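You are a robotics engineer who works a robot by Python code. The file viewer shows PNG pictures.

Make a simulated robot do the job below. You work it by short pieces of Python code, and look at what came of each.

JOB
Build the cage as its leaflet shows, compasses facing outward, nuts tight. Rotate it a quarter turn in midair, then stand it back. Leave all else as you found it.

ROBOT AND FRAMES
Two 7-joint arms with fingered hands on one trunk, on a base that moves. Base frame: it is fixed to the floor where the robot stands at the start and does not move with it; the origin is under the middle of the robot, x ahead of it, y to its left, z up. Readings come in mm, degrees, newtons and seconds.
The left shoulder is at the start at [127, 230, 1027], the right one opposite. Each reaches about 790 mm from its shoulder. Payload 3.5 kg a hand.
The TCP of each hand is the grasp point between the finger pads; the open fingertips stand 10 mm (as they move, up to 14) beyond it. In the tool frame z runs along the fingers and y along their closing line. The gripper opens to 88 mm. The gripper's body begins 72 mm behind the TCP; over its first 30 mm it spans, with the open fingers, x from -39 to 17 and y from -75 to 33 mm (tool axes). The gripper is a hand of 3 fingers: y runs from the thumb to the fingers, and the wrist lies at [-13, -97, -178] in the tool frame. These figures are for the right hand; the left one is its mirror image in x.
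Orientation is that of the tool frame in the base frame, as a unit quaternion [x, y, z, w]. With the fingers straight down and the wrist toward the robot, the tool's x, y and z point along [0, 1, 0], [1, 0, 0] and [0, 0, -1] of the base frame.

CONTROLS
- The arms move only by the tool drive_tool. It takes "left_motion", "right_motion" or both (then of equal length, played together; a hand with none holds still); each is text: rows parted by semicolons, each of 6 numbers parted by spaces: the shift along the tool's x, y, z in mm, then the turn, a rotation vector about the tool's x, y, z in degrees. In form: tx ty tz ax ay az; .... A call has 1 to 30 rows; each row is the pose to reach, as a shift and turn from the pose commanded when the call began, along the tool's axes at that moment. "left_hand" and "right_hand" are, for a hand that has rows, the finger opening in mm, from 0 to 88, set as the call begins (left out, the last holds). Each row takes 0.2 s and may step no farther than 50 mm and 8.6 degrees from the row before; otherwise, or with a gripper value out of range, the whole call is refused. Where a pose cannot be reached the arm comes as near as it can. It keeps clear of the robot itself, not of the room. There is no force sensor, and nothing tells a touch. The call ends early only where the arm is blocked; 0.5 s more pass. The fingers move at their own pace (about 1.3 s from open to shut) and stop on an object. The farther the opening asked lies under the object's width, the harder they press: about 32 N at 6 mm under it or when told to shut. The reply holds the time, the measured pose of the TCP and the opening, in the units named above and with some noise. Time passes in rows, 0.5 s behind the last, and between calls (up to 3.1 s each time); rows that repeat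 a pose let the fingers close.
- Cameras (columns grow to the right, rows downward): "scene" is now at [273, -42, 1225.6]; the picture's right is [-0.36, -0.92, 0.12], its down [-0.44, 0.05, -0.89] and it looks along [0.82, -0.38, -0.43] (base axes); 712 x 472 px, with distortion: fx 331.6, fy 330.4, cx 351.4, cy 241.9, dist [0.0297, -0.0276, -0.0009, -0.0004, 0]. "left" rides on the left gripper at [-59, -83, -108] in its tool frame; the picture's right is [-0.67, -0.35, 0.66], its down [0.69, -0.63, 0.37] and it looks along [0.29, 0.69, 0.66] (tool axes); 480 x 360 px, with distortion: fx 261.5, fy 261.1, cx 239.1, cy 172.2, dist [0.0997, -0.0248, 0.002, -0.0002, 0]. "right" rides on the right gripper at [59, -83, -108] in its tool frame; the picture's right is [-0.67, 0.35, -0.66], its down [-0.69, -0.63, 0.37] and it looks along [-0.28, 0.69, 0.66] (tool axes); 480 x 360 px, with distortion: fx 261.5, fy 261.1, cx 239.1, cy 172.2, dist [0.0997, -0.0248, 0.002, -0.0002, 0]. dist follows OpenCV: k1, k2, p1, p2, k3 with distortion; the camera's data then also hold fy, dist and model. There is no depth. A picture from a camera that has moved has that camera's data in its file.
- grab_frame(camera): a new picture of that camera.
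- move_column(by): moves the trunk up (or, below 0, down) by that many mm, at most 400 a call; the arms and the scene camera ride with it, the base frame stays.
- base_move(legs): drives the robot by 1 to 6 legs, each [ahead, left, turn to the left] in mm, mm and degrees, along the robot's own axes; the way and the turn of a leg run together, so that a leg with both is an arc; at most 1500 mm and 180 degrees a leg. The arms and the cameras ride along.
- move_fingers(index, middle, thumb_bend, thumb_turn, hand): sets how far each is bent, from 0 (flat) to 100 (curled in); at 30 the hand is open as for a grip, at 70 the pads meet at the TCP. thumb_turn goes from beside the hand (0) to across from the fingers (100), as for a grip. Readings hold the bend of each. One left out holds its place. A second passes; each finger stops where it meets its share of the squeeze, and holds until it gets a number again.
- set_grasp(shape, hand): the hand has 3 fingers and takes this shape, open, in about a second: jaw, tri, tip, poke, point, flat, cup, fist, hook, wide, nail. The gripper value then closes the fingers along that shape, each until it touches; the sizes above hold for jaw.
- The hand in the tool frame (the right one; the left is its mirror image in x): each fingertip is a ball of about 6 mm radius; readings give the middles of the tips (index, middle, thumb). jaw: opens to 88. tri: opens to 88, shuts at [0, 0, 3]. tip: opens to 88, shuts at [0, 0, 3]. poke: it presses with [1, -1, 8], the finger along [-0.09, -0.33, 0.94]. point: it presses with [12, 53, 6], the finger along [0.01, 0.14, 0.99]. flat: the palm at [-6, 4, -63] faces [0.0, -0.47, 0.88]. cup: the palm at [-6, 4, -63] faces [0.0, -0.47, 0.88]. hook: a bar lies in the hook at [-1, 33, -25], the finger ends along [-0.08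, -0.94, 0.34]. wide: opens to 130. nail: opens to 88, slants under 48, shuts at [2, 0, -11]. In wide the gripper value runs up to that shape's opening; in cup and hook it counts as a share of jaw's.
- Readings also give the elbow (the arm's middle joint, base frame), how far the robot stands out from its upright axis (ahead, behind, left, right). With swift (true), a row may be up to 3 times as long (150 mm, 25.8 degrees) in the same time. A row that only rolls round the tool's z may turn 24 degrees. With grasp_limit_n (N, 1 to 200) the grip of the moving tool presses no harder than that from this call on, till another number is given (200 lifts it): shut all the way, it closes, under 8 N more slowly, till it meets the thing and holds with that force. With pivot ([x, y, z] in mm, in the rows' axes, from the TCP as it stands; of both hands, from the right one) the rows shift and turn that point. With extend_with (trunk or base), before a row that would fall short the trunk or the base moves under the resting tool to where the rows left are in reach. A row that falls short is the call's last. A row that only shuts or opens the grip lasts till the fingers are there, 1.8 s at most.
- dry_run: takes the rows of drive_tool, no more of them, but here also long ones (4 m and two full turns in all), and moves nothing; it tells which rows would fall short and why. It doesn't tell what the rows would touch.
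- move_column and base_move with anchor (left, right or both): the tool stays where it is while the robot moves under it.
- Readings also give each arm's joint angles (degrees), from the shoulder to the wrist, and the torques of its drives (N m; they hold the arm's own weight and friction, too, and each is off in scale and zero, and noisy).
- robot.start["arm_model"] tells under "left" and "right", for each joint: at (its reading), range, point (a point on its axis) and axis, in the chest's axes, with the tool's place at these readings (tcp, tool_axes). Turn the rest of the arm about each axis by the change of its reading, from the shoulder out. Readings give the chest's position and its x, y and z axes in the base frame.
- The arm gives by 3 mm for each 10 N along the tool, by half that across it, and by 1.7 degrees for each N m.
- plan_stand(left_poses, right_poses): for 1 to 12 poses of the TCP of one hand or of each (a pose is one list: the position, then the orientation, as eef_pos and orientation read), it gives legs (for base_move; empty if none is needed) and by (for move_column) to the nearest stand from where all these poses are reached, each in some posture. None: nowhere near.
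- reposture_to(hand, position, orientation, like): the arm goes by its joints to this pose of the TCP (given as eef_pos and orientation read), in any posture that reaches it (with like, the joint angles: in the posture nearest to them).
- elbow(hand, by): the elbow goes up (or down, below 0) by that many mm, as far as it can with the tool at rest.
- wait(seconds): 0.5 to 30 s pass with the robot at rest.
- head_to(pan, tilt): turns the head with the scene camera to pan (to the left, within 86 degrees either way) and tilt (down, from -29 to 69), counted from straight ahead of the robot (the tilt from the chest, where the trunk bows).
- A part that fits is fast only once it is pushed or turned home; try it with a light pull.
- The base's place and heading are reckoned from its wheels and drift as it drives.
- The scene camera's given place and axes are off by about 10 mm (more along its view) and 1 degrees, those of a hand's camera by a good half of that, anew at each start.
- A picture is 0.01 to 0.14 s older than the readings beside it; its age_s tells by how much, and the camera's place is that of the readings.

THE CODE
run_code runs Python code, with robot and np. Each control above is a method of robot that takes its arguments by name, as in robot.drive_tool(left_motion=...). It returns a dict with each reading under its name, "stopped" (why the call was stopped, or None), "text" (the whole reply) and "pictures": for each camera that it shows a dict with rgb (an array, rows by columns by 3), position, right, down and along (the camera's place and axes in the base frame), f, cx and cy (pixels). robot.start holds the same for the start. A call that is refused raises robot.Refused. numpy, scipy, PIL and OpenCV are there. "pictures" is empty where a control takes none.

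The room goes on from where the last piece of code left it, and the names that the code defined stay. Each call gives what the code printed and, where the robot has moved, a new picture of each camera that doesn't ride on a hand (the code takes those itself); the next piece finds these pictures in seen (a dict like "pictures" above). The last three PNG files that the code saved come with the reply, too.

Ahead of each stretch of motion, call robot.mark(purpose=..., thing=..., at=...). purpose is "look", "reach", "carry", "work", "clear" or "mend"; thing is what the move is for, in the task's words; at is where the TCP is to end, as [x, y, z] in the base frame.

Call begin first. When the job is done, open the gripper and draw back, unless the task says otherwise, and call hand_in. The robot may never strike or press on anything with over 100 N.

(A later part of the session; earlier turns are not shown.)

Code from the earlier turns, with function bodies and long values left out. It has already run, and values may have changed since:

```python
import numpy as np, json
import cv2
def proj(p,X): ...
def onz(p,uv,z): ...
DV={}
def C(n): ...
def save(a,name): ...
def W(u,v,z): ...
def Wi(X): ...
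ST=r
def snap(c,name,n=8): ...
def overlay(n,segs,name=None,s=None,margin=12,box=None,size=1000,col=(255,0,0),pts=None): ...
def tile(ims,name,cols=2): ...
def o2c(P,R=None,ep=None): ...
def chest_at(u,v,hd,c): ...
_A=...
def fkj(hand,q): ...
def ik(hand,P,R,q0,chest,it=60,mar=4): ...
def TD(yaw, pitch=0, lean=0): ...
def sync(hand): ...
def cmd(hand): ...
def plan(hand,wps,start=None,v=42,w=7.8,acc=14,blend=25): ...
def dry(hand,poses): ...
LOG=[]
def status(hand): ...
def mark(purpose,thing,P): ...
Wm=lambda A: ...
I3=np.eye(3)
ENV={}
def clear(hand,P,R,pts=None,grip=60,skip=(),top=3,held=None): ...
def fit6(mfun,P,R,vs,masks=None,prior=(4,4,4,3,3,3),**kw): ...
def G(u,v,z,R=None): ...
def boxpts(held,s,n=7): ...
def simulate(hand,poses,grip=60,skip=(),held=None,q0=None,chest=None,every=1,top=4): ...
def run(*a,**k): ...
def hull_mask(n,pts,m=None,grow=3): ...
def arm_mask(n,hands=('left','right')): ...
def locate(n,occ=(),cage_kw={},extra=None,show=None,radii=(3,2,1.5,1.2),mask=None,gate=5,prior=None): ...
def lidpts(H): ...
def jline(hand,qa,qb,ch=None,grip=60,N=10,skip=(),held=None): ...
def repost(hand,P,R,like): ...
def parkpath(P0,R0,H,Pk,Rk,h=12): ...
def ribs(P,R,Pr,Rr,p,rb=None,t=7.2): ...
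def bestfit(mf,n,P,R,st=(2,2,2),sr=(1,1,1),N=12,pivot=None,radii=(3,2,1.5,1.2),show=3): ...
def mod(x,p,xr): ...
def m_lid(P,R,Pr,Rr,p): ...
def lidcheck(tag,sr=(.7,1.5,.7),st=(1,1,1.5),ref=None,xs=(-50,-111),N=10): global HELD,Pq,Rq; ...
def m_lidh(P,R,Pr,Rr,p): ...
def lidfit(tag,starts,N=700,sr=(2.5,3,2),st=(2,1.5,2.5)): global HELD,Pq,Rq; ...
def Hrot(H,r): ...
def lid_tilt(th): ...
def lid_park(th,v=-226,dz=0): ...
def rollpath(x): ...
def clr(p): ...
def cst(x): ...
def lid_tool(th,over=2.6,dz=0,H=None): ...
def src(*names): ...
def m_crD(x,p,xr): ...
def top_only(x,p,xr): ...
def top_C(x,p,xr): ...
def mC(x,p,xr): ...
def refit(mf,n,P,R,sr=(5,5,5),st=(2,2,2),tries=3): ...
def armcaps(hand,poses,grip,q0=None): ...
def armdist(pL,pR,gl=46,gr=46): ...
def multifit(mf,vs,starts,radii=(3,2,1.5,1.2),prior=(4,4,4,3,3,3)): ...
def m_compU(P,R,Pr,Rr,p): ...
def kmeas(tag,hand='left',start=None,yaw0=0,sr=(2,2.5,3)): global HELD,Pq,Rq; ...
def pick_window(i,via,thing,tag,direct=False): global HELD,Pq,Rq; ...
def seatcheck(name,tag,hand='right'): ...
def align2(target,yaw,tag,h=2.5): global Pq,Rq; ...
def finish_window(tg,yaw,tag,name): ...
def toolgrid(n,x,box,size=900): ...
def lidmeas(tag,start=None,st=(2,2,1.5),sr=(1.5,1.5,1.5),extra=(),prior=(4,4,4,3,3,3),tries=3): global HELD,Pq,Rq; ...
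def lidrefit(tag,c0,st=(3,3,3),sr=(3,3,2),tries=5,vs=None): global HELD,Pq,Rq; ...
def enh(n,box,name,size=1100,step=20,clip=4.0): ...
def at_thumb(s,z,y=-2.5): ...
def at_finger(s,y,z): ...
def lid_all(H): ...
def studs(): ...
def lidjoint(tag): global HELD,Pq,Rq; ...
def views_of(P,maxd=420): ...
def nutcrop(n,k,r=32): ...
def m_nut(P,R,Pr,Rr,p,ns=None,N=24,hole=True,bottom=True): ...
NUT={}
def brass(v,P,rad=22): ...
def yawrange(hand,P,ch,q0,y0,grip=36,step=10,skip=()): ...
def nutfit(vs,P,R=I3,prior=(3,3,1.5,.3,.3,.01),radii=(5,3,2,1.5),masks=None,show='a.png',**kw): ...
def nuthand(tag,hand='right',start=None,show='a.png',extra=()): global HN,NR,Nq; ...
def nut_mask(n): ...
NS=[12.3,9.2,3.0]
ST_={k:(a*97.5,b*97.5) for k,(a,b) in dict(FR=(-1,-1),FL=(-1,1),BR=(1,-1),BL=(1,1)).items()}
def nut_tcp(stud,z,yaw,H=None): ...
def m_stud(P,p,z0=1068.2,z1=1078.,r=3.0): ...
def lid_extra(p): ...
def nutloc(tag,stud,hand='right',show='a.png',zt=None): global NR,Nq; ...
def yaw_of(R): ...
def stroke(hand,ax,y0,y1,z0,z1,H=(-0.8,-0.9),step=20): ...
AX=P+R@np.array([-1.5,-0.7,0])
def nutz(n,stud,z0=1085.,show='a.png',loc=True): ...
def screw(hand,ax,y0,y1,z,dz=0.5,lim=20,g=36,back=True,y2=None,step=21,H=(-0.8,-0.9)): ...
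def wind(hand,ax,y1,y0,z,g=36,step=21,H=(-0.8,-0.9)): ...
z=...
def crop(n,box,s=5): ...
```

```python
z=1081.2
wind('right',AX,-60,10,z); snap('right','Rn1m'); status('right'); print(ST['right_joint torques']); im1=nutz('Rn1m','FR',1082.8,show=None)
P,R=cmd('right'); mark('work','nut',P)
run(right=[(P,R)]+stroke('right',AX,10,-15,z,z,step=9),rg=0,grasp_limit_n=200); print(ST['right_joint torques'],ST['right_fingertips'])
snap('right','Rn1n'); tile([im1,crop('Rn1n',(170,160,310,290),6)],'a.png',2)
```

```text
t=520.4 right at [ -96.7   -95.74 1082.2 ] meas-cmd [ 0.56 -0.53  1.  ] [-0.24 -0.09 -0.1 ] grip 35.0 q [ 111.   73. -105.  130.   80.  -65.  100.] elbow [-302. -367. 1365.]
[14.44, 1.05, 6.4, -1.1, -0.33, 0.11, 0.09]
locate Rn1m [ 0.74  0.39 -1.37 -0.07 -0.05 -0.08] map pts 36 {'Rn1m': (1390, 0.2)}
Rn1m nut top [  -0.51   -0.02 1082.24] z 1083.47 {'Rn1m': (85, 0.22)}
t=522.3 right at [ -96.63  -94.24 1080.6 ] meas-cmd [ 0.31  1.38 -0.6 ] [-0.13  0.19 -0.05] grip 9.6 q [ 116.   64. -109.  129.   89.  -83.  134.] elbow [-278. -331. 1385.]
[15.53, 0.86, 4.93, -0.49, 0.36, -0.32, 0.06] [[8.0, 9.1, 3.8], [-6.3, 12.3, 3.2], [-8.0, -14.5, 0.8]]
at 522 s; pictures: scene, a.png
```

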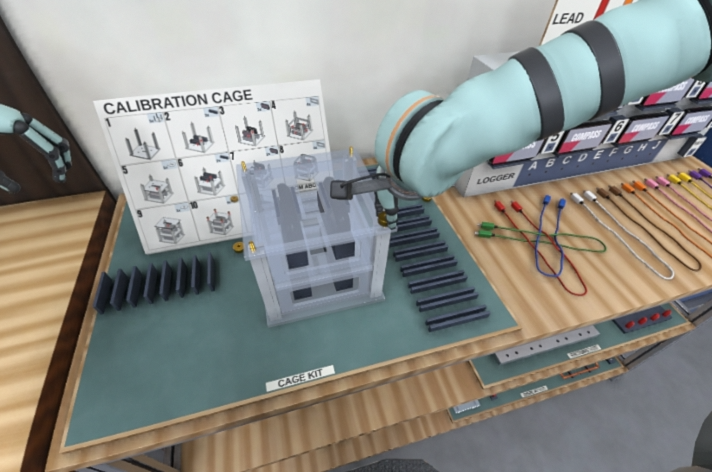

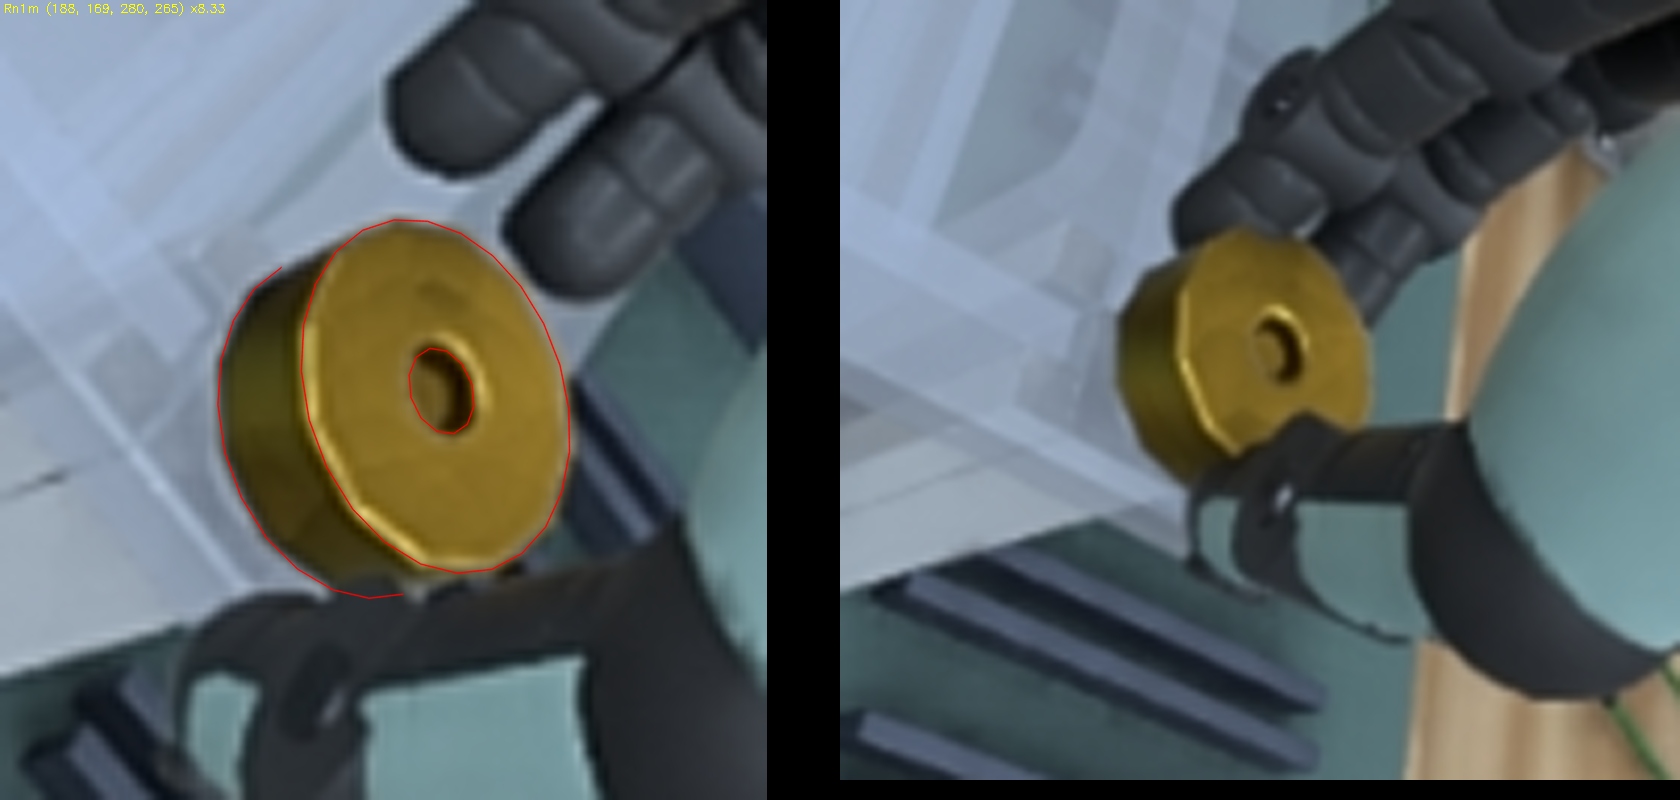

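```python
from scipy.ndimage import map_coordinates
def nutphase(n,stud,z0=1083.,show=False,loc=False):
    Pn=G(*ST_[stud],0); Pn[2]=z0
    if loc or n not in DV:
        m=hull_mask(n,Wm(boxpts((Pn-[0,0,5],I3),(26,26,12))),arm_mask(n)); locate(n,[],extra=lid_extra,mask=m)
    a,b=fit6(m_nut,Pn,I3,[n],{n:nut_mask(n)},radii=(4,2.5,1.5),prior=(1.5,1.5,1.5,.3,.3,.01),verbose=False)
    p=C(n); im=p['rgb'].astype(float); y=(im[...,0]+im[...,1])/2-im[...,2]
    th=np.radians(np.arange(0,360,1.5)); rr=np.arange(9.5,15,0.1); d=Wi(p['position'])-a; a0=np.arctan2(d[1],d[0])
    out=[]
    for dz,sel in((0,None),(-NS[1],1)):
        X=np.array([[a+[r*np.cos(t),r*np.sin(t),dz] for r in rr] for t in th]).reshape(-1,3); uv=proj(p,Wm(X))
        lum=map_coordinates(im.mean(2),[uv[:,1],uv[:,0]],order=3).reshape(len(th),-1); yy=map_coordinates(y,[uv[:,1],uv[:,0]],order=3).reshape(len(th),-1)
        out.append((lum,yy))
    def edge(A,lo=11.0,hi=13.6):
        g=-np.gradient(A,axis=1); g=np.clip(g,0,None)**2; g[:,(rr<lo)|(rr>hi)]=0
        return (g*rr).sum(1)/np.maximum(g.sum(1),1e-9),np.sqrt(g.max(1))
    near=np.cos(th-a0); res=[]
    for nm,A,ok in(('top lum',out[0][0],near>0.15),('top far',out[0][1],near<-0.1),('bottom',out[1][0]*-1,near>0.3)):
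        e,w=edge(A); ok=ok&(w>0.35*np.percentile(w[ok],70))
        if ok.sum()<25: continue
        t=th[ok]; D=np.c_[np.cos(12*t),np.sin(12*t),np.ones_like(t),np.cos(t),np.sin(t),np.cos(2*t),np.sin(2*t),np.cos(3*t),np.sin(3*t)]; wt=np.ones(len(t))
        for it in range(5):
            c=np.linalg.lstsq(D*wt[:,None],e[ok]*wt,rcond=1e-3)[0]; r=e[ok]-D@c; wt=1/np.sqrt(1+(r/0.12)**2)
        res.append('%s: phase %.1f amp %.2f rms %.2f n %d'%(nm,np.degrees(np.arctan2(c[1],c[0]))/12%30,np.hypot(c[0],c[1]),np.median(abs(r)),ok.sum()))
    print(n,'z %.2f'%a[2],' | '.join(res))
    if show: return cv2.resize(np.clip(np.vstack([out[0][0].T,out[0][1].T*2,out[1][0].T]),0,255).astype(np.uint8),None,fx=5,fy=2)[...,None].repeat(3,2)
ims=[nutphase(n,'FR',zz,show=True) for n,zz in(('Rn1h',1086.3),('Rn1i',1085.8),('Rn1j0',1085.2),('Rn1j1',1084.8),('Rn1j2',1084.2),('Rn1k0',1083.9),('Rn1k1',1083.3),('Rn1k2',1083),('Rn1l',1083),('Rn1m',1083),('Rn1n',1083))]
tile(ims[-3:],'a.png',1)
Pj=fkj('right',np.array(ST['right_joint angles'])); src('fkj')
```

```text
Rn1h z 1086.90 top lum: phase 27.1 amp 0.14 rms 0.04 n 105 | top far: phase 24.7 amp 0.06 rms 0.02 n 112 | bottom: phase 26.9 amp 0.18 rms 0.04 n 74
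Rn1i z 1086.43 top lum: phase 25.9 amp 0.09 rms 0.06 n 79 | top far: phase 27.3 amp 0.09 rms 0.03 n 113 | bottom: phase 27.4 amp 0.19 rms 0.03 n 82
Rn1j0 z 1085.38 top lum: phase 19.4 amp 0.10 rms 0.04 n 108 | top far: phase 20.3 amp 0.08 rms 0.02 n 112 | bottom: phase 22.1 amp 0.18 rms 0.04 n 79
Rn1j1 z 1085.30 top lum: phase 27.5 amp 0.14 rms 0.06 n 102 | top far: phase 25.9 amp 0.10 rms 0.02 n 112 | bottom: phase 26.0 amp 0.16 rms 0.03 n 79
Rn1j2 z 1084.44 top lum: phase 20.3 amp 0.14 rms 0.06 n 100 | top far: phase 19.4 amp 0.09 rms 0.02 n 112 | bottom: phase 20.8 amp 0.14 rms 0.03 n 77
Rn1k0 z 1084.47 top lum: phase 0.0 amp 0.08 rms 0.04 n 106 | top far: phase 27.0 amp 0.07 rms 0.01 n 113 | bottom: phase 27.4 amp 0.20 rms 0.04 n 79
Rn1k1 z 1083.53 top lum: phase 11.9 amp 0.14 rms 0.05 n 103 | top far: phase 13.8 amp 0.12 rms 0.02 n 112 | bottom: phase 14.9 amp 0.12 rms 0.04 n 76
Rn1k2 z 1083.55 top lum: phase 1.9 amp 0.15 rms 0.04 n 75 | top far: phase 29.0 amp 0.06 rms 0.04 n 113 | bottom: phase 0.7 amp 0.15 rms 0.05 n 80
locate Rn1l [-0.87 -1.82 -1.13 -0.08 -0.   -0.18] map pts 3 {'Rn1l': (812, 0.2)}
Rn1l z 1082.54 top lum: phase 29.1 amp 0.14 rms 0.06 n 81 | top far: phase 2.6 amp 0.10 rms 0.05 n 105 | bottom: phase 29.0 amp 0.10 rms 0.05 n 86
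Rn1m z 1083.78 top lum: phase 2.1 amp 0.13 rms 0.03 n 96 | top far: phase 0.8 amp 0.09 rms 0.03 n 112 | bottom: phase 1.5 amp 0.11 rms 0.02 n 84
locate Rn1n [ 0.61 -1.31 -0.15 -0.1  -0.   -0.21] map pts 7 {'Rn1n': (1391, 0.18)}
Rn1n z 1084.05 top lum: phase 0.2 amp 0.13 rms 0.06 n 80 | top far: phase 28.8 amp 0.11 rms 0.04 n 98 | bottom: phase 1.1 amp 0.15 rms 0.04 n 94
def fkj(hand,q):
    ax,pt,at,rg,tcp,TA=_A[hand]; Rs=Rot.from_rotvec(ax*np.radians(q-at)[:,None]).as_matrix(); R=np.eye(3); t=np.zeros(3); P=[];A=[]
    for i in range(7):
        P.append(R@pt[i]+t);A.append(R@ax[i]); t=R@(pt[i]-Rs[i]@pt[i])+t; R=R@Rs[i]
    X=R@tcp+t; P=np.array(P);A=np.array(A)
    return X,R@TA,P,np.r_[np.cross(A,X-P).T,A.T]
at 522 s; pictures: a.png
```

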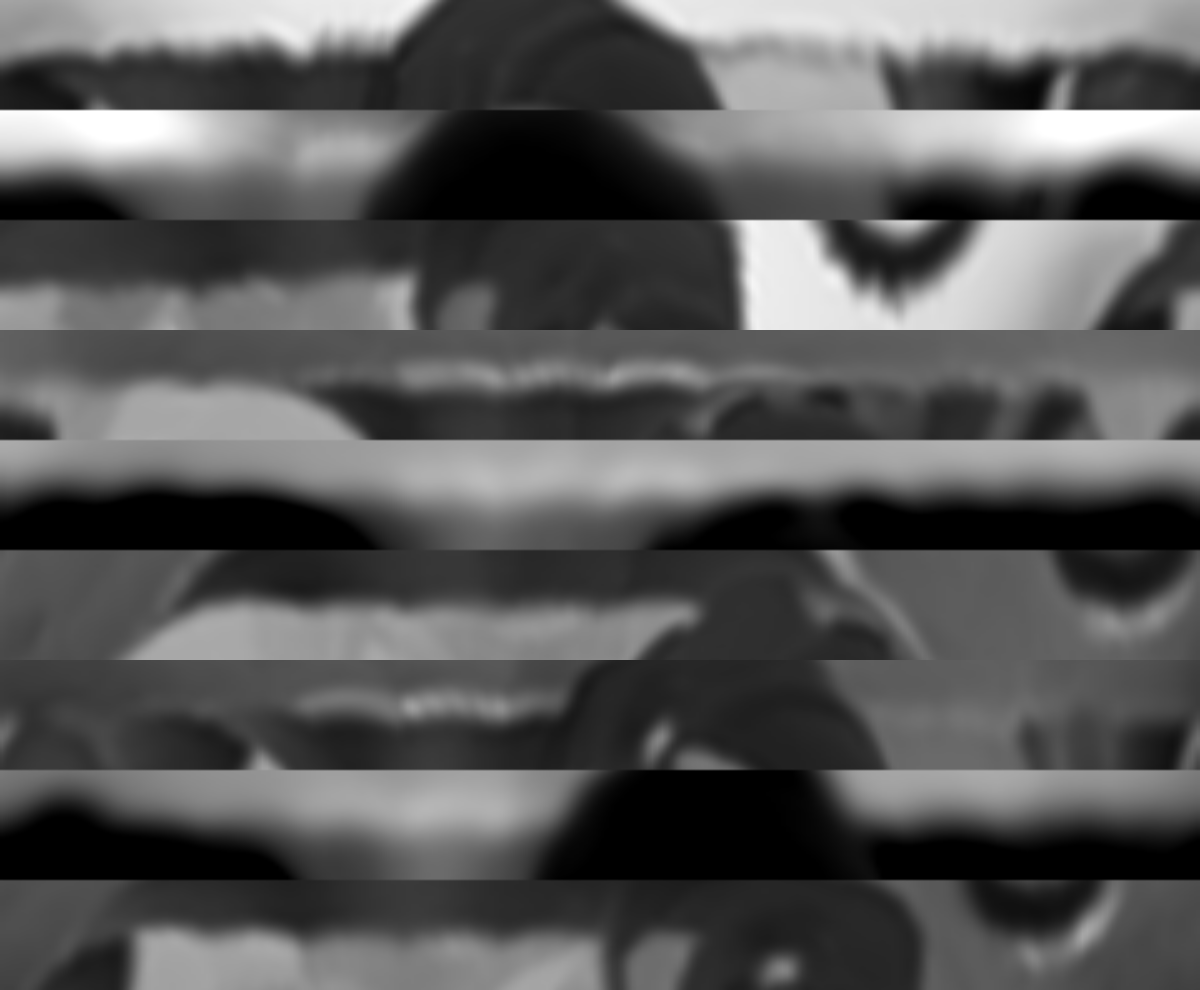

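```python
run(right=stroke('right',AX,-15,-32,z,z,step=9)); print(ST['right_joint torques'],ST['right_fingertips']); stA=ST
snap('right','Rn1o'); nutphase('Rn1o','FR',1083); tile([crop('Rn1n',(170,160,310,290),6),crop('Rn1o',(170,160,310,290),6)],'a.png',2)
X,TA,Pj,J=fkj('right',np.array(ST['right_joint angles'])); print(TA.T@J[:3,4:],TA.T@J[3:,4:])
```

```text
t=523.2 right at [ -95.74  -96.97 1081.7 ] meas-cmd [ 1.09 -1.    0.5 ] [ 0.2  -0.16  0.48] grip 8.2 q [ 121.   57. -112.  125.   99.  -91.  152.] elbow [-263. -294. 1403.]
[17.22, 1.04, 6.88, -1.94, -0.61, -0.25, 0.22] [[10.1, 8.8, 4.2], [-7.9, 10.5, 1.5], [-10.4, -11.8, 1.8]]
locate Rn1o [ 0.53  0.14 -0.79 -0.14 -0.07 -0.16] map pts 2 {'Rn1o': (1341, 0.18)}
Rn1o z 1083.79 top lum: phase 27.7 amp 0.12 rms 0.04 n 77 | top far: phase 8.8 amp 0.02 rms 0.07 n 96 | bottom: phase 28.6 amp 0.16 rms 0.04 n 94
[[-104.5    96.52   29.68]
 [-134.6  -133.89   10.08]
 [  80.75   66.03   -7.59]] [[ 0.79  0.76  0.  ]
 [-0.3   0.63  0.6 ]
 [ 0.53  0.15  0.8 ]]
at 523 s; pictures: scene, a.png
```

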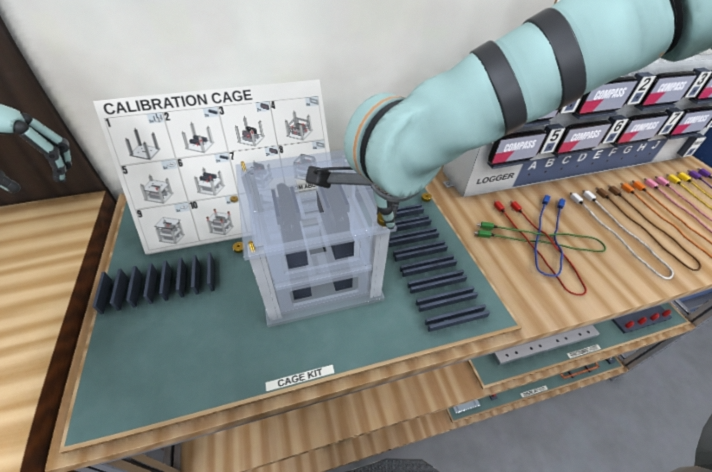

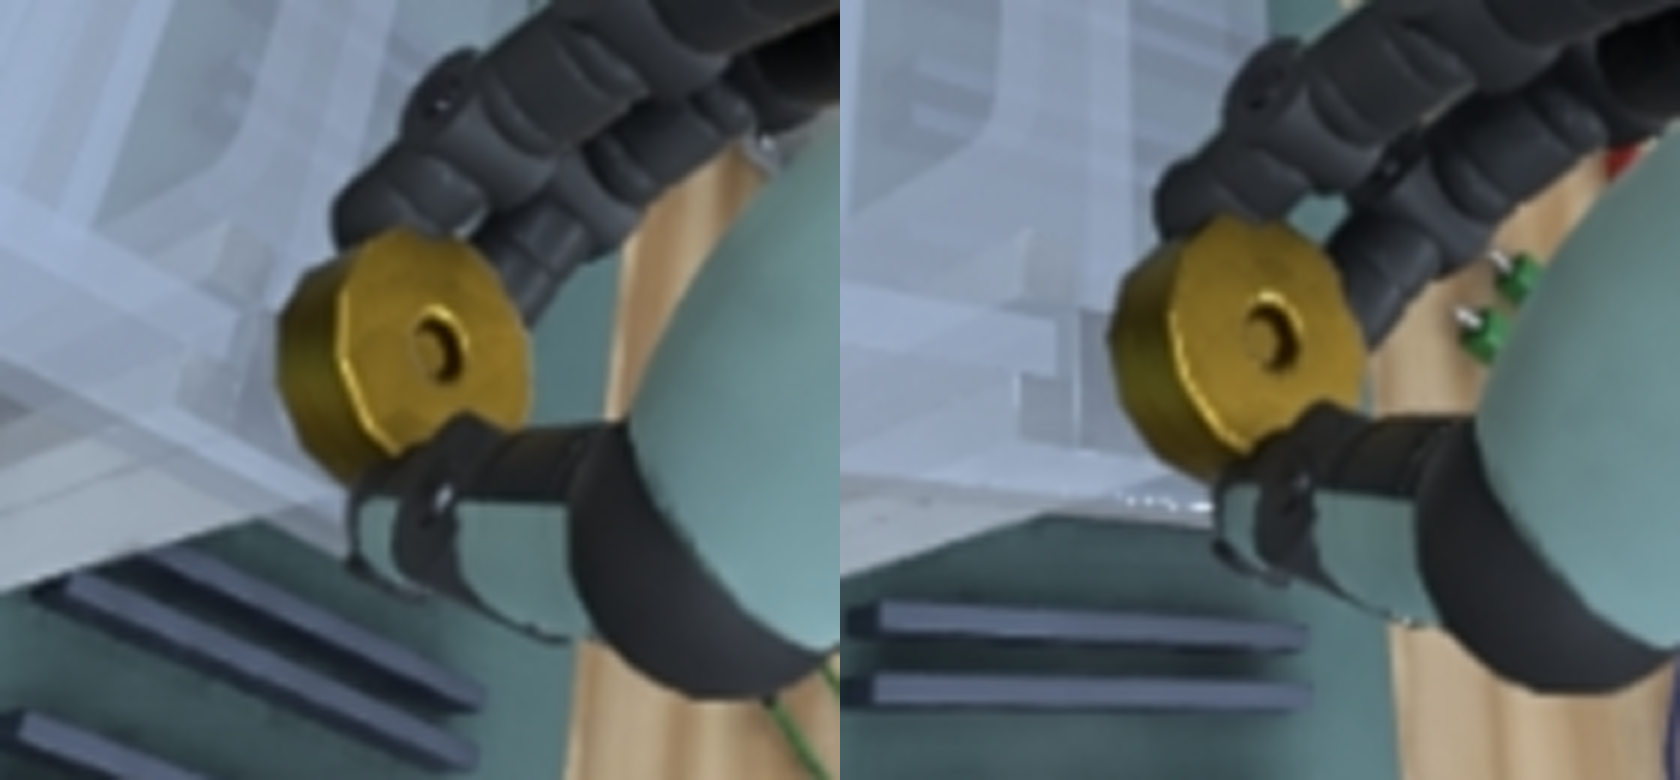

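```python
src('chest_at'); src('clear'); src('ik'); print(NUT); print(list(ENV.keys()))
qR=np.array([76,60,-60,92,156,-102,-41.]); qL=np.array(ST['left_joint angles'])
for c in (205,140,80,30):
    ch=chest_at(-540,69,0,c); print('c',c,ch[0])
    for s,h,q0,y0 in(('FL','right',qR,60),('BL','right',qR,40),('BR','right',qR,30),('FL','left',qL,-40),('BL','left',qL,-20)):
        print('  ',s,h,yawrange(h,G(*ST_[s],1083),ch,q0,y0,skip=('lid','stud'+s,'post'+s)))
```

```text
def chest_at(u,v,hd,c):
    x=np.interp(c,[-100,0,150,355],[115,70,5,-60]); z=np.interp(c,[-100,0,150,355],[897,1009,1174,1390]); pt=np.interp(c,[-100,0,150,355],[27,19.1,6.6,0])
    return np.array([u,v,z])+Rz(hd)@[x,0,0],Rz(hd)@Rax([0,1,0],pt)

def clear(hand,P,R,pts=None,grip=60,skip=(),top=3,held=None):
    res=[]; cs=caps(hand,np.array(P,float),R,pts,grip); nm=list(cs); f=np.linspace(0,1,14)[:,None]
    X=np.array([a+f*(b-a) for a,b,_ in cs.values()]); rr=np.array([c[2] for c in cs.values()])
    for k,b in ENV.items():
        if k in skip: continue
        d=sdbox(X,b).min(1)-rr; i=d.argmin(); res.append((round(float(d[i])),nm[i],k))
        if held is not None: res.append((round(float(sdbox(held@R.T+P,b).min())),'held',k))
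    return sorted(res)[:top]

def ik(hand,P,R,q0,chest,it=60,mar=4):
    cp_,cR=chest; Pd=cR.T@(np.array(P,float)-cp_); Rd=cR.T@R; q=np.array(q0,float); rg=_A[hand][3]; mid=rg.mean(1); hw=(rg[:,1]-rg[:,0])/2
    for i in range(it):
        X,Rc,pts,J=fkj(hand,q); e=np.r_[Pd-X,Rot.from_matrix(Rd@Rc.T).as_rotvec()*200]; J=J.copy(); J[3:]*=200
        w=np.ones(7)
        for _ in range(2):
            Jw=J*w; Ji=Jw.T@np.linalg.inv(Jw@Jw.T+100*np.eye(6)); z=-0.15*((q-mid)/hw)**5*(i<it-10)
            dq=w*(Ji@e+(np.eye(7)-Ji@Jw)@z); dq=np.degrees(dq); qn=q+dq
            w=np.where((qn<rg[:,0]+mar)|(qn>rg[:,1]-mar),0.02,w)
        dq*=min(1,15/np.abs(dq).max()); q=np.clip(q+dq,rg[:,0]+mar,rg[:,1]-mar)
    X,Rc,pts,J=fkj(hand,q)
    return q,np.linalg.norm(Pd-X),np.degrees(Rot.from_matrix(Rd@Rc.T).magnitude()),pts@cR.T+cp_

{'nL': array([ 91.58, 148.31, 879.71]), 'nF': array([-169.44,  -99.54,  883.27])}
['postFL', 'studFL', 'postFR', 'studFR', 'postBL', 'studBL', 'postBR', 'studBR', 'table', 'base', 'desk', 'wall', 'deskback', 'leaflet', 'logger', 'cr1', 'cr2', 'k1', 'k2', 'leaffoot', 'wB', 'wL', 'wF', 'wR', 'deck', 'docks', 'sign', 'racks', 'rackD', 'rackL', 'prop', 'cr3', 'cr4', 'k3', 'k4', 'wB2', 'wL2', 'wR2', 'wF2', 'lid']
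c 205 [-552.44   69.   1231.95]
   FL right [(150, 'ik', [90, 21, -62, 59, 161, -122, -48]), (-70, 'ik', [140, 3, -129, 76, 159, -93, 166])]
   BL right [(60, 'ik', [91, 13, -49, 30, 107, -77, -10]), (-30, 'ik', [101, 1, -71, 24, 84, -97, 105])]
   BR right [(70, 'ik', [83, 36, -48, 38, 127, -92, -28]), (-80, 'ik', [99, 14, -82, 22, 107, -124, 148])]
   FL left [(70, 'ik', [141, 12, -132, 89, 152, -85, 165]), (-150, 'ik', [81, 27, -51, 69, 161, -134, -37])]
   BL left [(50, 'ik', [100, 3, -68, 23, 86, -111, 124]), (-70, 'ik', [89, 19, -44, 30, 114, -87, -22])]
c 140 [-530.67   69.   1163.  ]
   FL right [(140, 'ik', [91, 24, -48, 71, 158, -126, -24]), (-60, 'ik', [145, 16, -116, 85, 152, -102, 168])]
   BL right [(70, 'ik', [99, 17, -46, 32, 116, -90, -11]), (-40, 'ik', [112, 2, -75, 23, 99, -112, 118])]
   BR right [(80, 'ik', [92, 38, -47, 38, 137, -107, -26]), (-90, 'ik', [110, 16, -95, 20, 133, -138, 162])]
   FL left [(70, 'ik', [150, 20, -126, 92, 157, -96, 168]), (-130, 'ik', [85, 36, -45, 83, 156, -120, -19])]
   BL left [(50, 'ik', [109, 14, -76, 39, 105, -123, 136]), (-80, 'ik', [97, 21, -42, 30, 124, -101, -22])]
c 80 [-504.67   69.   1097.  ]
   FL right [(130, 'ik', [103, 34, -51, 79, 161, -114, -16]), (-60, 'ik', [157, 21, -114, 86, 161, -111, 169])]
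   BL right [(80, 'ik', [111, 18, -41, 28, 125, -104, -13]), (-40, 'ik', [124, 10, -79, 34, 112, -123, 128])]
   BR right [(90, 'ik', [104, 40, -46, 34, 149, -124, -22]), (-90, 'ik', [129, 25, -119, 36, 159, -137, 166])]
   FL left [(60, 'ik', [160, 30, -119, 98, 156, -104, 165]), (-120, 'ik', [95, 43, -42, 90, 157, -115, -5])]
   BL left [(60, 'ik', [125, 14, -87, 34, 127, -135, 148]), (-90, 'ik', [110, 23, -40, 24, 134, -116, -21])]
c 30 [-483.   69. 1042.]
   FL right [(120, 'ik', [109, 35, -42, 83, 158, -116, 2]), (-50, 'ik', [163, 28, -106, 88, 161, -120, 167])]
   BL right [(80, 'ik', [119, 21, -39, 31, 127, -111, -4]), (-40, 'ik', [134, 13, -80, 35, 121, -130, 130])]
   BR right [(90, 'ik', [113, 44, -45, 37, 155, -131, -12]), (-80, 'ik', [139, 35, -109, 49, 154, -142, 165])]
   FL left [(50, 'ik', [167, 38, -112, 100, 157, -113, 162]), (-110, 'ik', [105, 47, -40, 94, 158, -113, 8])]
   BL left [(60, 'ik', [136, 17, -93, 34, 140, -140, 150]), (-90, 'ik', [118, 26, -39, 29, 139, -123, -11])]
at 523 s; pictures: none, as the robot has not moved
```

```python
def yawrange2(hand,P,ch,q0,y0,lean=0,grip=36,step=10,skip=(),q4=24):
    q,e1,e2,pts=ik(hand,P,TD(y0,0,lean),q0,ch,it=80); out=[]
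    if e1>1: return 'start fails'
    for sg in(1,-1):
        qq=q.copy(); y=y0; last=None
        while abs(y-y0)<300:
            R=TD(y+sg*step,0,lean); q2,e1,e2,pts=ik(hand,P,R,qq,ch,it=10,mar=3); c=clear(hand,P,R,pts,grip,skip,top=1)[0]
            if e1>1 or e2>.5 or q2[3]<q4 or np.abs(q2-qq).max()>40: last='ik'; break
            if c[0]<4: last=c; break
            qq=q2; y+=sg*step
        out.append((y,last,np.round(qq).astype(int).tolist()))
    return out
for c in (140,80):
    ch=chest_at(-540,69,0,c); print('c',c,ch[0])
    for s,h,q0,y0 in(('FL','right',qR,60),('BR','right',qR,30),('BL','left',qL,-20)):
        for ln in (0,10,16): print('  ',s,h,ln,yawrange2(h,G(*ST_[s],1083),ch,q0,y0,ln,skip=('lid','stud'+s,'post'+s)))
print(_A['right'][3])
for k in ('racks','rackD','rackL','prop','logger','leaflet','leaffoot','docks'): print(k,ENV[k])
```

```text
c 140 [-530.67   69.   1163.  ]
   FL right 0 [(140, 'ik', [91, 24, -48, 71, 158, -126, -24]), (-60, 'ik', [145, 16, -116, 85, 152, -102, 168])]
   FL right 10 [(150, 'ik', [98, 25, -57, 72, 159, -126, -32]), (-70, 'ik', [144, 18, -118, 83, 160, -98, 169])]
   FL right 16 [(160, 'ik', [99, 23, -57, 73, 159, -133, -34]), (-70, 'ik', [143, 22, -117, 85, 159, -94, 166])]
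   BR right 0 [(80, 'ik', [92, 38, -47, 38, 137, -107, -26]), (-80, 'ik', [111, 26, -93, 40, 128, -133, 160])]
   BR right 10 [(80, 'ik', [96, 33, -46, 32, 130, -115, -22]), (-90, 'ik', [110, 24, -91, 30, 136, -134, 163])]
   BR right 16 [(80, 'ik', [99, 29, -45, 25, 125, -119, -22]), (-90, 'ik', [109, 28, -86, 34, 136, -132, 163])]
   BL left 0 [(50, 'ik', [109, 14, -76, 39, 105, -123, 136]), (-80, 'ik', [97, 21, -42, 30, 124, -101, -22])]
   BL left 10 [(50, 'ik', [109, 12, -71, 30, 109, -121, 128]), (-70, 'ik', [101, 18, -43, 25, 115, -104, -10])]
   BL left 16 [(40, 'ik', [107, 14, -63, 30, 106, -119, 115]), (-50, 'ik', [102, 16, -46, 27, 107, -104, 13])]
c 80 [-504.67   69.   1097.  ]
   FL right 0 [(130, 'ik', [103, 34, -51, 79, 161, -114, -16]), (-60, 'ik', [157, 21, -114, 86, 161, -111, 169])]
   FL right 10 [(130, 'ik', [106, 31, -51, 80, 157, -121, -9]), (-60, 'ik', [152, 27, -109, 87, 160, -109, 168])]
   FL right 16 [(140, 'ik', [108, 28, -52, 79, 161, -130, -11]), (-60, 'ik', [151, 31, -108, 88, 160, -106, 165])]
   BR right 0 [(90, 'ik', [104, 40, -46, 34, 149, -124, -22]), (-90, 'ik', [129, 25, -119, 36, 159, -137, 166])]
   BR right 10 [(90, 'ik', [107, 36, -45, 31, 143, -130, -18]), (-90, 'ik', [129, 30, -115, 40, 159, -131, 163])]
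   BR right 16 [(90, 'ik', [109, 33, -45, 29, 139, -134, -16]), (-90, 'ik', [125, 35, -99, 42, 153, -136, 168])]
   BL left 0 [(60, 'ik', [125, 14, -87, 34, 127, -135, 148]), (-90, 'ik', [110, 23, -40, 24, 134, -116, -21])]
   BL left 10 [(60, 'ik', [123, 15, -82, 28, 130, -134, 144]), (-80, 'ik', [112, 21, -41, 25, 125, -117, -9])]
   BL left 16 [(50, 'ik', [121, 19, -73, 32, 126, -131, 134]), (-60, 'ik', [112, 21, -44, 31, 118, -116, 13])]
[[ -66.  170.]
 [ -23.  147.]
 [-147.  147.]
 [   2.  144.]
 [-164.  164.]
 [-164.  164.]
 [-172.  172.]]
racks (array([  47.  , -223.  ,  876.25]), array([[1., 0., 0.],
       [0., 1., 0.],
       [0., 0., 1.]]), array([148. , 120. ,  16.5]))
rackD (array([ 190.5 , -204.  ,  881.75]), array([[1., 0., 0.],
       [0., 1., 0.],
       [0., 0., 1.]]), array([ 21. , 140. ,  27.5]))
rackL (array([ 265.  , -204.  ,  881.75]), array([[1., 0., 0.],
       [0., 1., 0.],
       [0., 0., 1.]]), array([ 22. , 140. ,  27.5]))
prop (array([287., 130., 999.]), array([[1., 0., 0.],
       [0., 1., 0.],
       [0., 0., 1.]]), array([ 50., 260., 262.]))
logger (array([ 184. , -755. , 1010.5]), array([[1., 0., 0.],
       [0., 1., 0.],
       [0., 0., 1.]]), array([102., 690., 305.]))
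leaflet (array([ 199. ,  131.5, 1003. ]), array([[ 0.86,  0.  ,  0.5 ],
       [ 0.  ,  1.  ,  0.  ],
       [-0.5 ,  0.  ,  0.86]]), array([  4, 420, 302]))
leaffoot (array([222, 131, 869]), array([[1., 0., 0.],
       [0., 1., 0.],
       [0., 0., 1.]]), array([192, 420,   4]))
docks (array([ 117.5, -765. , 1040. ]), array([[1., 0., 0.],
       [0., 1., 0.],
       [0., 0., 1.]]), array([ 35., 670., 210.]))
at 523 s; pictures: none, as the robot has not moved
```

```python
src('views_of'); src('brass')
print(sorted({(tuple(np.round(o2c(st['chest position'],None,ep) if False else o2c(st['chest position'],I3,ep)[0],-1)),ep) for st,c,ep in LOG}))
snap('scene','Sn1o'); locate('Sn1o',[],extra=lid_extra)
for nm,P0 in(('nR',(150,-310,883.3)),('nB',(150,-195,883.3)),('nL',(90,151,883.3))):
    for v in ('Sn1o','Sn1h','Rn1f','Rn1m','Rn1n','Rn1o','Rn1g','Rn1l'):
        print(nm,v,np.round(proj(C(v),Wm(np.array([P0],float)))[0]),end='; ')
    print()
```

```text
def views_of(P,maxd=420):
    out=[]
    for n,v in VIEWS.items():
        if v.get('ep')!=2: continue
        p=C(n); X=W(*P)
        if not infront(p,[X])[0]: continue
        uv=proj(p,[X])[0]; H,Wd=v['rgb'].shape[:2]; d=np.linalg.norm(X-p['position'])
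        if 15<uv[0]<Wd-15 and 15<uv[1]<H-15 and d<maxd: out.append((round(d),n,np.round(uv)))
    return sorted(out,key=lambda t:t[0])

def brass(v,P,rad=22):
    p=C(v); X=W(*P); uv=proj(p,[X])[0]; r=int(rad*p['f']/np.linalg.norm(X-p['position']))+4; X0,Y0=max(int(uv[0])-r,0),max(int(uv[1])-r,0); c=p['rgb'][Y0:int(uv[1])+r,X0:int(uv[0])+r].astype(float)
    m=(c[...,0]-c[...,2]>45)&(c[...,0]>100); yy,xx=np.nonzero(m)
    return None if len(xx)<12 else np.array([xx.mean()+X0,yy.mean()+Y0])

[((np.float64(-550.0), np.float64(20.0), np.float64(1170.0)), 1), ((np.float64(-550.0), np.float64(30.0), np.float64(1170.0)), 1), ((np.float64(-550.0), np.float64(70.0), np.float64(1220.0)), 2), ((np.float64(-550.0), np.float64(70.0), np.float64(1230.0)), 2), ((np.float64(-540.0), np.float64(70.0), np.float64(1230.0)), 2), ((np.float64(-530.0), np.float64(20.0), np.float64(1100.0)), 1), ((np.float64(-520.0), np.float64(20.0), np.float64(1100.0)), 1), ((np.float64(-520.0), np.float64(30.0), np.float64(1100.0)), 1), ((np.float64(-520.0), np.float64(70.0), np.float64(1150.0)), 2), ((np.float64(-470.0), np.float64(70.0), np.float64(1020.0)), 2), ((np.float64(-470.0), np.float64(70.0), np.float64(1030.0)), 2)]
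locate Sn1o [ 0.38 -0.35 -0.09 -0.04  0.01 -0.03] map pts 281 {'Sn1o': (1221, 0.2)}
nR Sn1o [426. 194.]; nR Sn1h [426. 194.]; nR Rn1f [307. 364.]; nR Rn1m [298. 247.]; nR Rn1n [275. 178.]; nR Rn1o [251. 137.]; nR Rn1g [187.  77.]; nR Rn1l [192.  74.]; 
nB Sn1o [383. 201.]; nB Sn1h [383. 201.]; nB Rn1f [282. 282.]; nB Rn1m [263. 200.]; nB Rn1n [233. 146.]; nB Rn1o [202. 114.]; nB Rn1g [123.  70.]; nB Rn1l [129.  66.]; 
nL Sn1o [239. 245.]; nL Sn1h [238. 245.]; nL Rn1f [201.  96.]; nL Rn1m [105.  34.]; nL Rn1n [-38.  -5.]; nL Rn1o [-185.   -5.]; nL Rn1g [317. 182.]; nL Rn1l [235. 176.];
at 523 s; pictures: none, as the robot has not moved
```

```python
ims=[]
for nm,P0 in(('nR',(150,-310,883.3)),('nB',(150,-195,883.3)),('nL',(90,151,883.3))):
    vs=[(d,n,brass(n,P0)) for d,n,uv in views_of(P0,520)]; vs=[(d,n,np.round(b)) for d,n,b in vs if b is not None]; print(nm,[(d,n) for d,n,b in vs][:24])
```

```text
nR [(466, 'R75'), (505, 'Rn1l'), (507, 'Rn1g')]
nB [(262, 'R77'), (271, 'R81'), (441, 'R75'), (482, 'Rn1f'), (485, 'Rn1m')]
nL [(285, 'Lk2b'), (348, 'Rw3f'), (380, 'Rw1f'), (422, 'Rw3e_in'), (431, 'Rw3d'), (446, 'Rw1e_in'), (455, 'Rw1d'), (463, 'Lc3'), (476, 'Rw1c'), (500, 'Ll16'), (500, 'Ll17'), (500, 'Ll18'), (501, 'Ll1'), (501, 'Ll19'), (501, 'Ln5'), (502, 'Spk1'), (503, 'S75'), (505, 'S82'), (505, 'S83'), (505, 'S84'), (505, 'S85'), (505, 'S87'), (505, 'Spk2'), (507, 'S86')]
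at 523 s; pictures: none, as the robot has not moved
```

```python
ims=[]
for nm,P0,vs in(('nR',(150,-310,883.3),['R75','Rn1l','Sn1o']),('nB',(150,-195,883.3),['R77','R81','Rn1f']),('nL',(90,151,883.3),['Lk2b','Rw3f','Sn1o'])):
    Ps=[Wi(onz(C(v),brass(v,P0),W(*P0)[2]-2)) for v in vs if brass(v,P0) is not None]; print(nm,np.round(Ps,1))
    P=np.mean(Ps,0); P[2]=883.3
    a,b=nutfit(vs,P,prior=(4,4,.3,.3,.3,.01),masks={v:nut_mask(v) for v in vs},show=None); NUT[nm]=a
    ims+=[overlay(v,m_nut(a,b,a,b,C(v)),size=420,margin=14) for v in vs]
tile(ims,'a.png',3)
```

```text
nR [[ 143.1 -300.7  881.3]
 [ 154.9 -328.3  881.3]
 [ 157.1 -328.3  881.3]]
nut [ 149.41 -314.67  883.3 ] [ 0.02 -0.03  0.  ] {'R75': (22, 0.61), 'Rn1l': (65, 0.33), 'Sn1o': (80, 0.37)}
nB [[ 142.7 -187.1  881.3]
 [ 143.7 -187.9  881.3]
 [ 139.4 -184.6  881.3]]
nut [ 140.39 -185.91  881.56] [ 0.11 -0.2  -0.  ] {'R77': (62, 0.64), 'R81': (86, 0.29), 'Rn1f': (80, 0.51)}
nL [[ 97.4 155.  881.3]
 [ 87.5 154.8 881.3]
 [ 90.3 149.4 881.3]]
nut [ 89.14 152.16 883.23] [-0.05  0.02  0.  ] {'Lk2b': (24, 0.58), 'Rw3f': (67, 0.63), 'Sn1o': (90, 0.29)}
at 523 s; pictures: a.png
```

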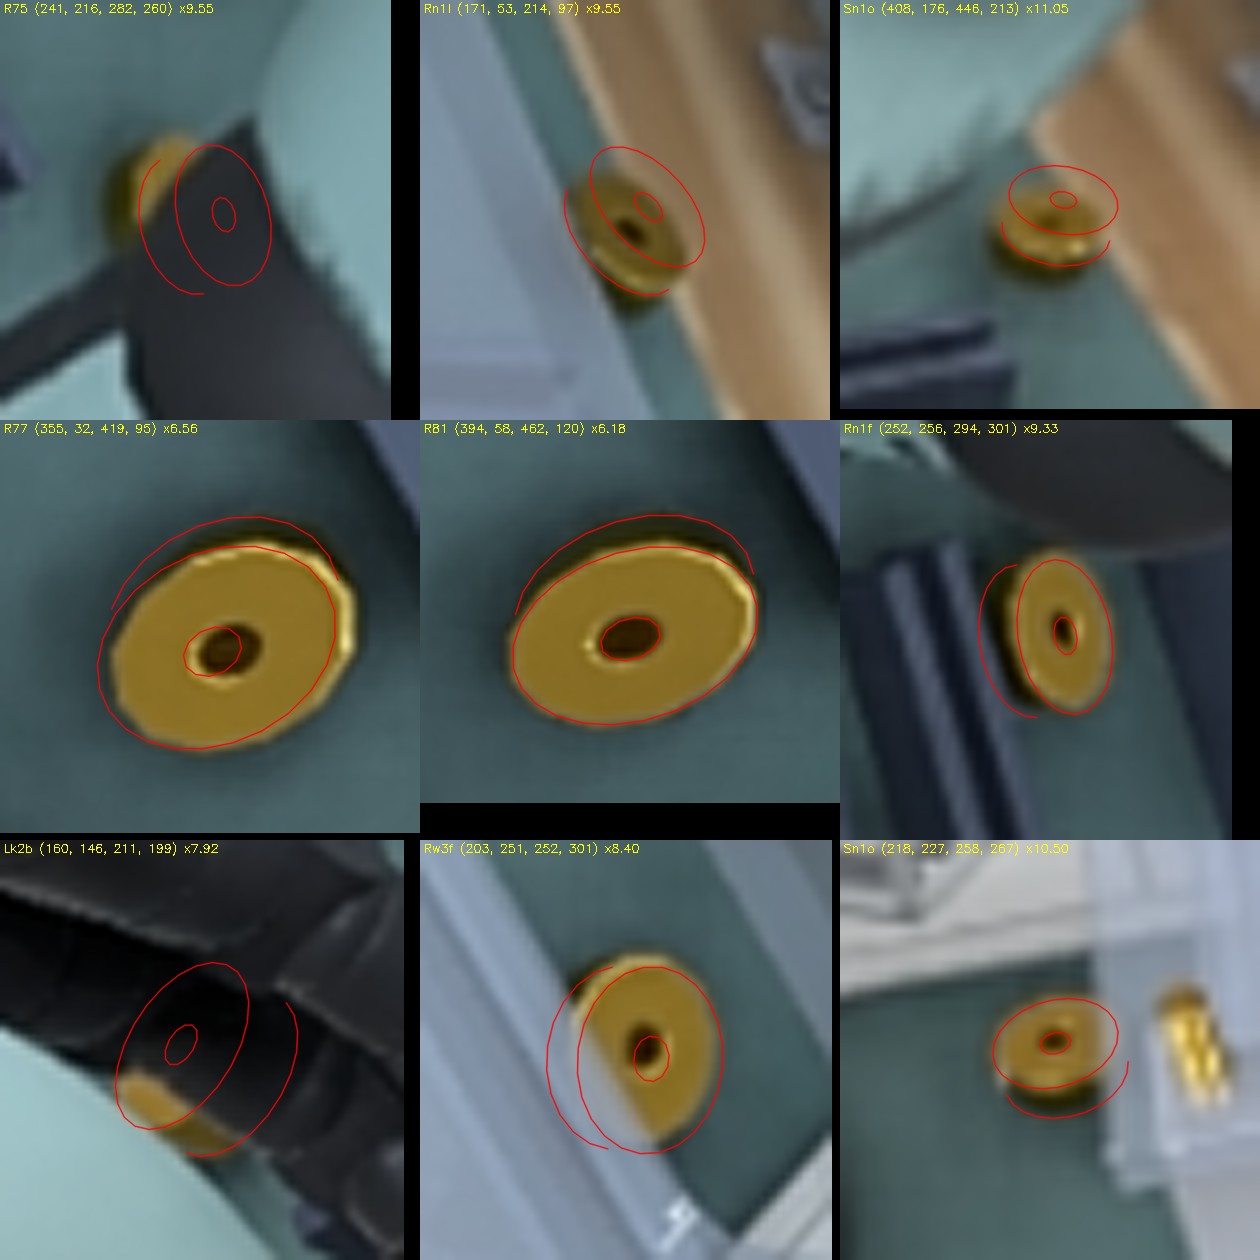

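```python
def ovpix(box,s,x,y): return np.array([box[0]+(x+.5)/s-.5,box[1]+(y+.5)/s-.5])
a=Wi(onz(C('Sn1o'),ovpix((408,176),11.05,1050-840,222),W(0,0,883.3)[2])); b=Wi(onz(C('Rn1l'),ovpix((171,53),9.55,631-420,231),W(0,0,883.3)[2])); print(a,b)
NUT['nR']=(a+b)/2; NUT['nB']=np.array([140.5,-185.5,883.3])
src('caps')
for c in (120,80,40,0):
    ch=chest_at(-540,69,0,c)
    for nm,ys in(('nR',(-20,0,20,40)),('nB',(50,60,70,80,90))):
        o=[]
        for y in ys:
            P=NUT[nm]-[0,0,1.4]; q,e1,e2,pts=ik('right',P,TD(y),qR,ch,it=80); o.append((y,round(e1,1),round(q[3]),clear('right',P,TD(y),pts,34,('table',),top=1)[0]))
        print(c,nm,o)
```

```text
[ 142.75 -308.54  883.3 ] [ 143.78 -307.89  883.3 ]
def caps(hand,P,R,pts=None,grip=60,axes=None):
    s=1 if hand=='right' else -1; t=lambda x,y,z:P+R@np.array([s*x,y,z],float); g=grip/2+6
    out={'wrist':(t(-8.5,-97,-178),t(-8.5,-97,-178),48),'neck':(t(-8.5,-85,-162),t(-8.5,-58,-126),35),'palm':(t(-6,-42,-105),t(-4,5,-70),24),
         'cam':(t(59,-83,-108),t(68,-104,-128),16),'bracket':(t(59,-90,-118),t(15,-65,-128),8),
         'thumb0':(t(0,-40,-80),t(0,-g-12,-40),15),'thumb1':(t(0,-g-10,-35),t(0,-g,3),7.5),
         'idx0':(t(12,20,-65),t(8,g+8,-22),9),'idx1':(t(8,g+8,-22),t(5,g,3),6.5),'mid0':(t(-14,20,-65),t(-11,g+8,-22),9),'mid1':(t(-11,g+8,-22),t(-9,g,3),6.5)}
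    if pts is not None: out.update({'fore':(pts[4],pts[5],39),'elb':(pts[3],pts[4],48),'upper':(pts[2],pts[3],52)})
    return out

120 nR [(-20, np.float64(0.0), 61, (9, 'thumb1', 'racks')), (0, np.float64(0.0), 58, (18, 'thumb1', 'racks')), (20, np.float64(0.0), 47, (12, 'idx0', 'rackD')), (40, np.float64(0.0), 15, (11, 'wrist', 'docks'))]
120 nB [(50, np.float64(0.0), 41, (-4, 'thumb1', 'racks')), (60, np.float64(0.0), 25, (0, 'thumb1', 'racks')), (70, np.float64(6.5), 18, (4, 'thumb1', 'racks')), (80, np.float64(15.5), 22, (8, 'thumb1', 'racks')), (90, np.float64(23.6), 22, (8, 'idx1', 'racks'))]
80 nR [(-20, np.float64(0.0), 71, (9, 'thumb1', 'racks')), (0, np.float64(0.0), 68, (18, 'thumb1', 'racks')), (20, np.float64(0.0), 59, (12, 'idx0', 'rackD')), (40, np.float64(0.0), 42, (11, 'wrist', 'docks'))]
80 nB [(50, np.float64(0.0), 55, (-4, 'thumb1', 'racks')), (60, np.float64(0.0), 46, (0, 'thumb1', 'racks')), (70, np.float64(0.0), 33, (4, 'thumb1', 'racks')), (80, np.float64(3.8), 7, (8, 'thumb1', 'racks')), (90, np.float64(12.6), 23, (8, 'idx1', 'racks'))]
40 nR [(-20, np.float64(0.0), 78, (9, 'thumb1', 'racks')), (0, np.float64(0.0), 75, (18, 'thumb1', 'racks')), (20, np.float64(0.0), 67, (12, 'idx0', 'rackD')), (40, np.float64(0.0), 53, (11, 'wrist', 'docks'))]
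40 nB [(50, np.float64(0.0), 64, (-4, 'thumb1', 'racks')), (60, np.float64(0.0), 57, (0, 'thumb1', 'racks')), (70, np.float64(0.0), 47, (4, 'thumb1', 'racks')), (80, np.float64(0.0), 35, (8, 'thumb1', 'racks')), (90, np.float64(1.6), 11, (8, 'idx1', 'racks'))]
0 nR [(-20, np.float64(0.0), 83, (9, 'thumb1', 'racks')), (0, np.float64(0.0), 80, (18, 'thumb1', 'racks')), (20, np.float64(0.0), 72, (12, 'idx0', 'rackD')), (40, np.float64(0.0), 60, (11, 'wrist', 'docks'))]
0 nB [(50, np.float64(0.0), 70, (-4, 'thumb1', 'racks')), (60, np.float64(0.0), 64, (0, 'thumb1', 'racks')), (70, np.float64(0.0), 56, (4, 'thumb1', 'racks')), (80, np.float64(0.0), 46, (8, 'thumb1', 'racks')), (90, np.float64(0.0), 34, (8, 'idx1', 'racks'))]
at 523 s; pictures: none, as the robot has not moved
```

```python
ENV['nutFR']=(G(*ST_['FR'],1075.5),I3,np.array([25,25,15.]))
P,R=cmd('right'); hov=NUT['nR']+[0,0,35]
p=[(P,R)]+plan('right',[(P+[0,0,35],R,25),(np.array([-20,-230,1125.]),TD(-5)),(hov+[0,0,135],TD(10))])
q=simulate('right',p,grip=38,skip=('studFR','nutFR')); dry('right',p)
ch=chest_at(-540,69,0,70); simulate('right',[(hov,TD(10))],grip=38,q0=ik('right',hov,TD(10),q,ch)[0],chest=ch)
Pl,Rl=cmd('left'); ql=ik('left',Pl-[0,0,135],Rl,qL,ch)[0]; simulate('left',[(Pl-[0,0,135],Rl)],grip=38,q0=ql,chest=ch)
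mark('clear','nut',P+[0,0,35]); run(right=p[:1],rg=38,grasp_limit_n=20); snap('right','Rn1p'); nutphase('Rn1p','FR',1083)
mark('reach','nut',hov); run(right=p[1:])
r=robot.move_column(by=-135); ST={k:v for k,v in r.items() if k!='pictures'}; print(r['stopped']); sync('right'); sync('left'); status('right'); status('left')
snap('right','Rn2a'); snap('scene','Sn2a'); save(C('Rn2a')['rgb'],'a.png')
```

```text
sim 13 rows, ik err 0.0 q [ 86.  55. -88.  43. 125. -54.   5.] elbow [-236. -328. 1260.] [(3, 'idx1', 'lid', 0), (14, 'idx1', 'postFR', 0), (14, 'idx1', 'wR2', 0), (21, 'thumb1', 'wF2', 0)]
dry right 13 every row is in reach
sim 1 rows, ik err 0.0 q [ 84.  71. -67.  67. 105. -61.  23.] elbow [-233. -384. 1101.] [(28, 'idx1', 'rackD', 0), (35, 'thumb1', 'racks', 0), (39, 'thumb1', 'table', 0), (60, 'neck', 'logger', 0)]
sim 1 rows, ik err 0.0 q [  72.   72.  -29.   91.  144. -106.   -4.] elbow [-255.  543. 1083.] [(149, 'upper', 'desk', 0), (151, 'thumb1', 'table', 0), (171, 'mid1', 'leaflet', 0), (175, 'idx0', 'lid', 0)]
t=525.6 right at [ -97.    -96.52 1082.4 ] meas-cmd [-0.17 -0.55  1.2 ] [ 0.15 -0.05  0.06] grip 38.0 q [ 121.   57. -112.  125.  100.  -91.  152.] elbow [-265. -295. 1403.]
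locate Rn1p [-0.14  0.05 -0.57 -0.08 -0.13 -0.33] map pts 0 {'Rn1p': (1273, 0.18)}
Rn1p z 1083.40 top lum: phase 27.8 amp 0.13 rms 0.04 n 79 | top far: phase 26.9 amp 0.10 rms 0.03 n 112 | bottom: phase 28.5 amp 0.14 rms 0.04 n 92
t=529.2 right at [ 145.   -306.73 1055.4 ] meas-cmd [1.73 1.49 2.1 ] [-0.16 -0.    0.06] grip 37.9 q [ 86.  57. -87.  46. 122. -54.   8.] elbow [-239. -336. 1265.]
None
right cmd [ 143.81 -308.27  918.41] meas-cmd [-1.8   0.18  3.59] [-0.23 -0.1   0.03]
left cmd [ -10.32  330.54 1030.  ] meas-cmd [-2.21 -0.39  2.2 ] [ 0.01 -0.23 -0.21]
t=531.5 right at [ 142.04 -307.88  922.  ] meas-cmd [-1.77  0.39  3.59] [-0.24 -0.07  0.03] grip 37.9 q [ 74.  66. -47.  68.  97. -71.  26.] elbow [-238. -385. 1071.]
t=531.5 left at [ -12.55  330.4  1032.2 ] meas-cmd [-2.24 -0.13  2.2 ] [-0.02 -0.23 -0.21] grip 36.3 q [  73.   75.  -34.   92.  145. -101.   -7.] elbow [-265.  549. 1103.]
at 531 s; pictures: scene, a.png
```

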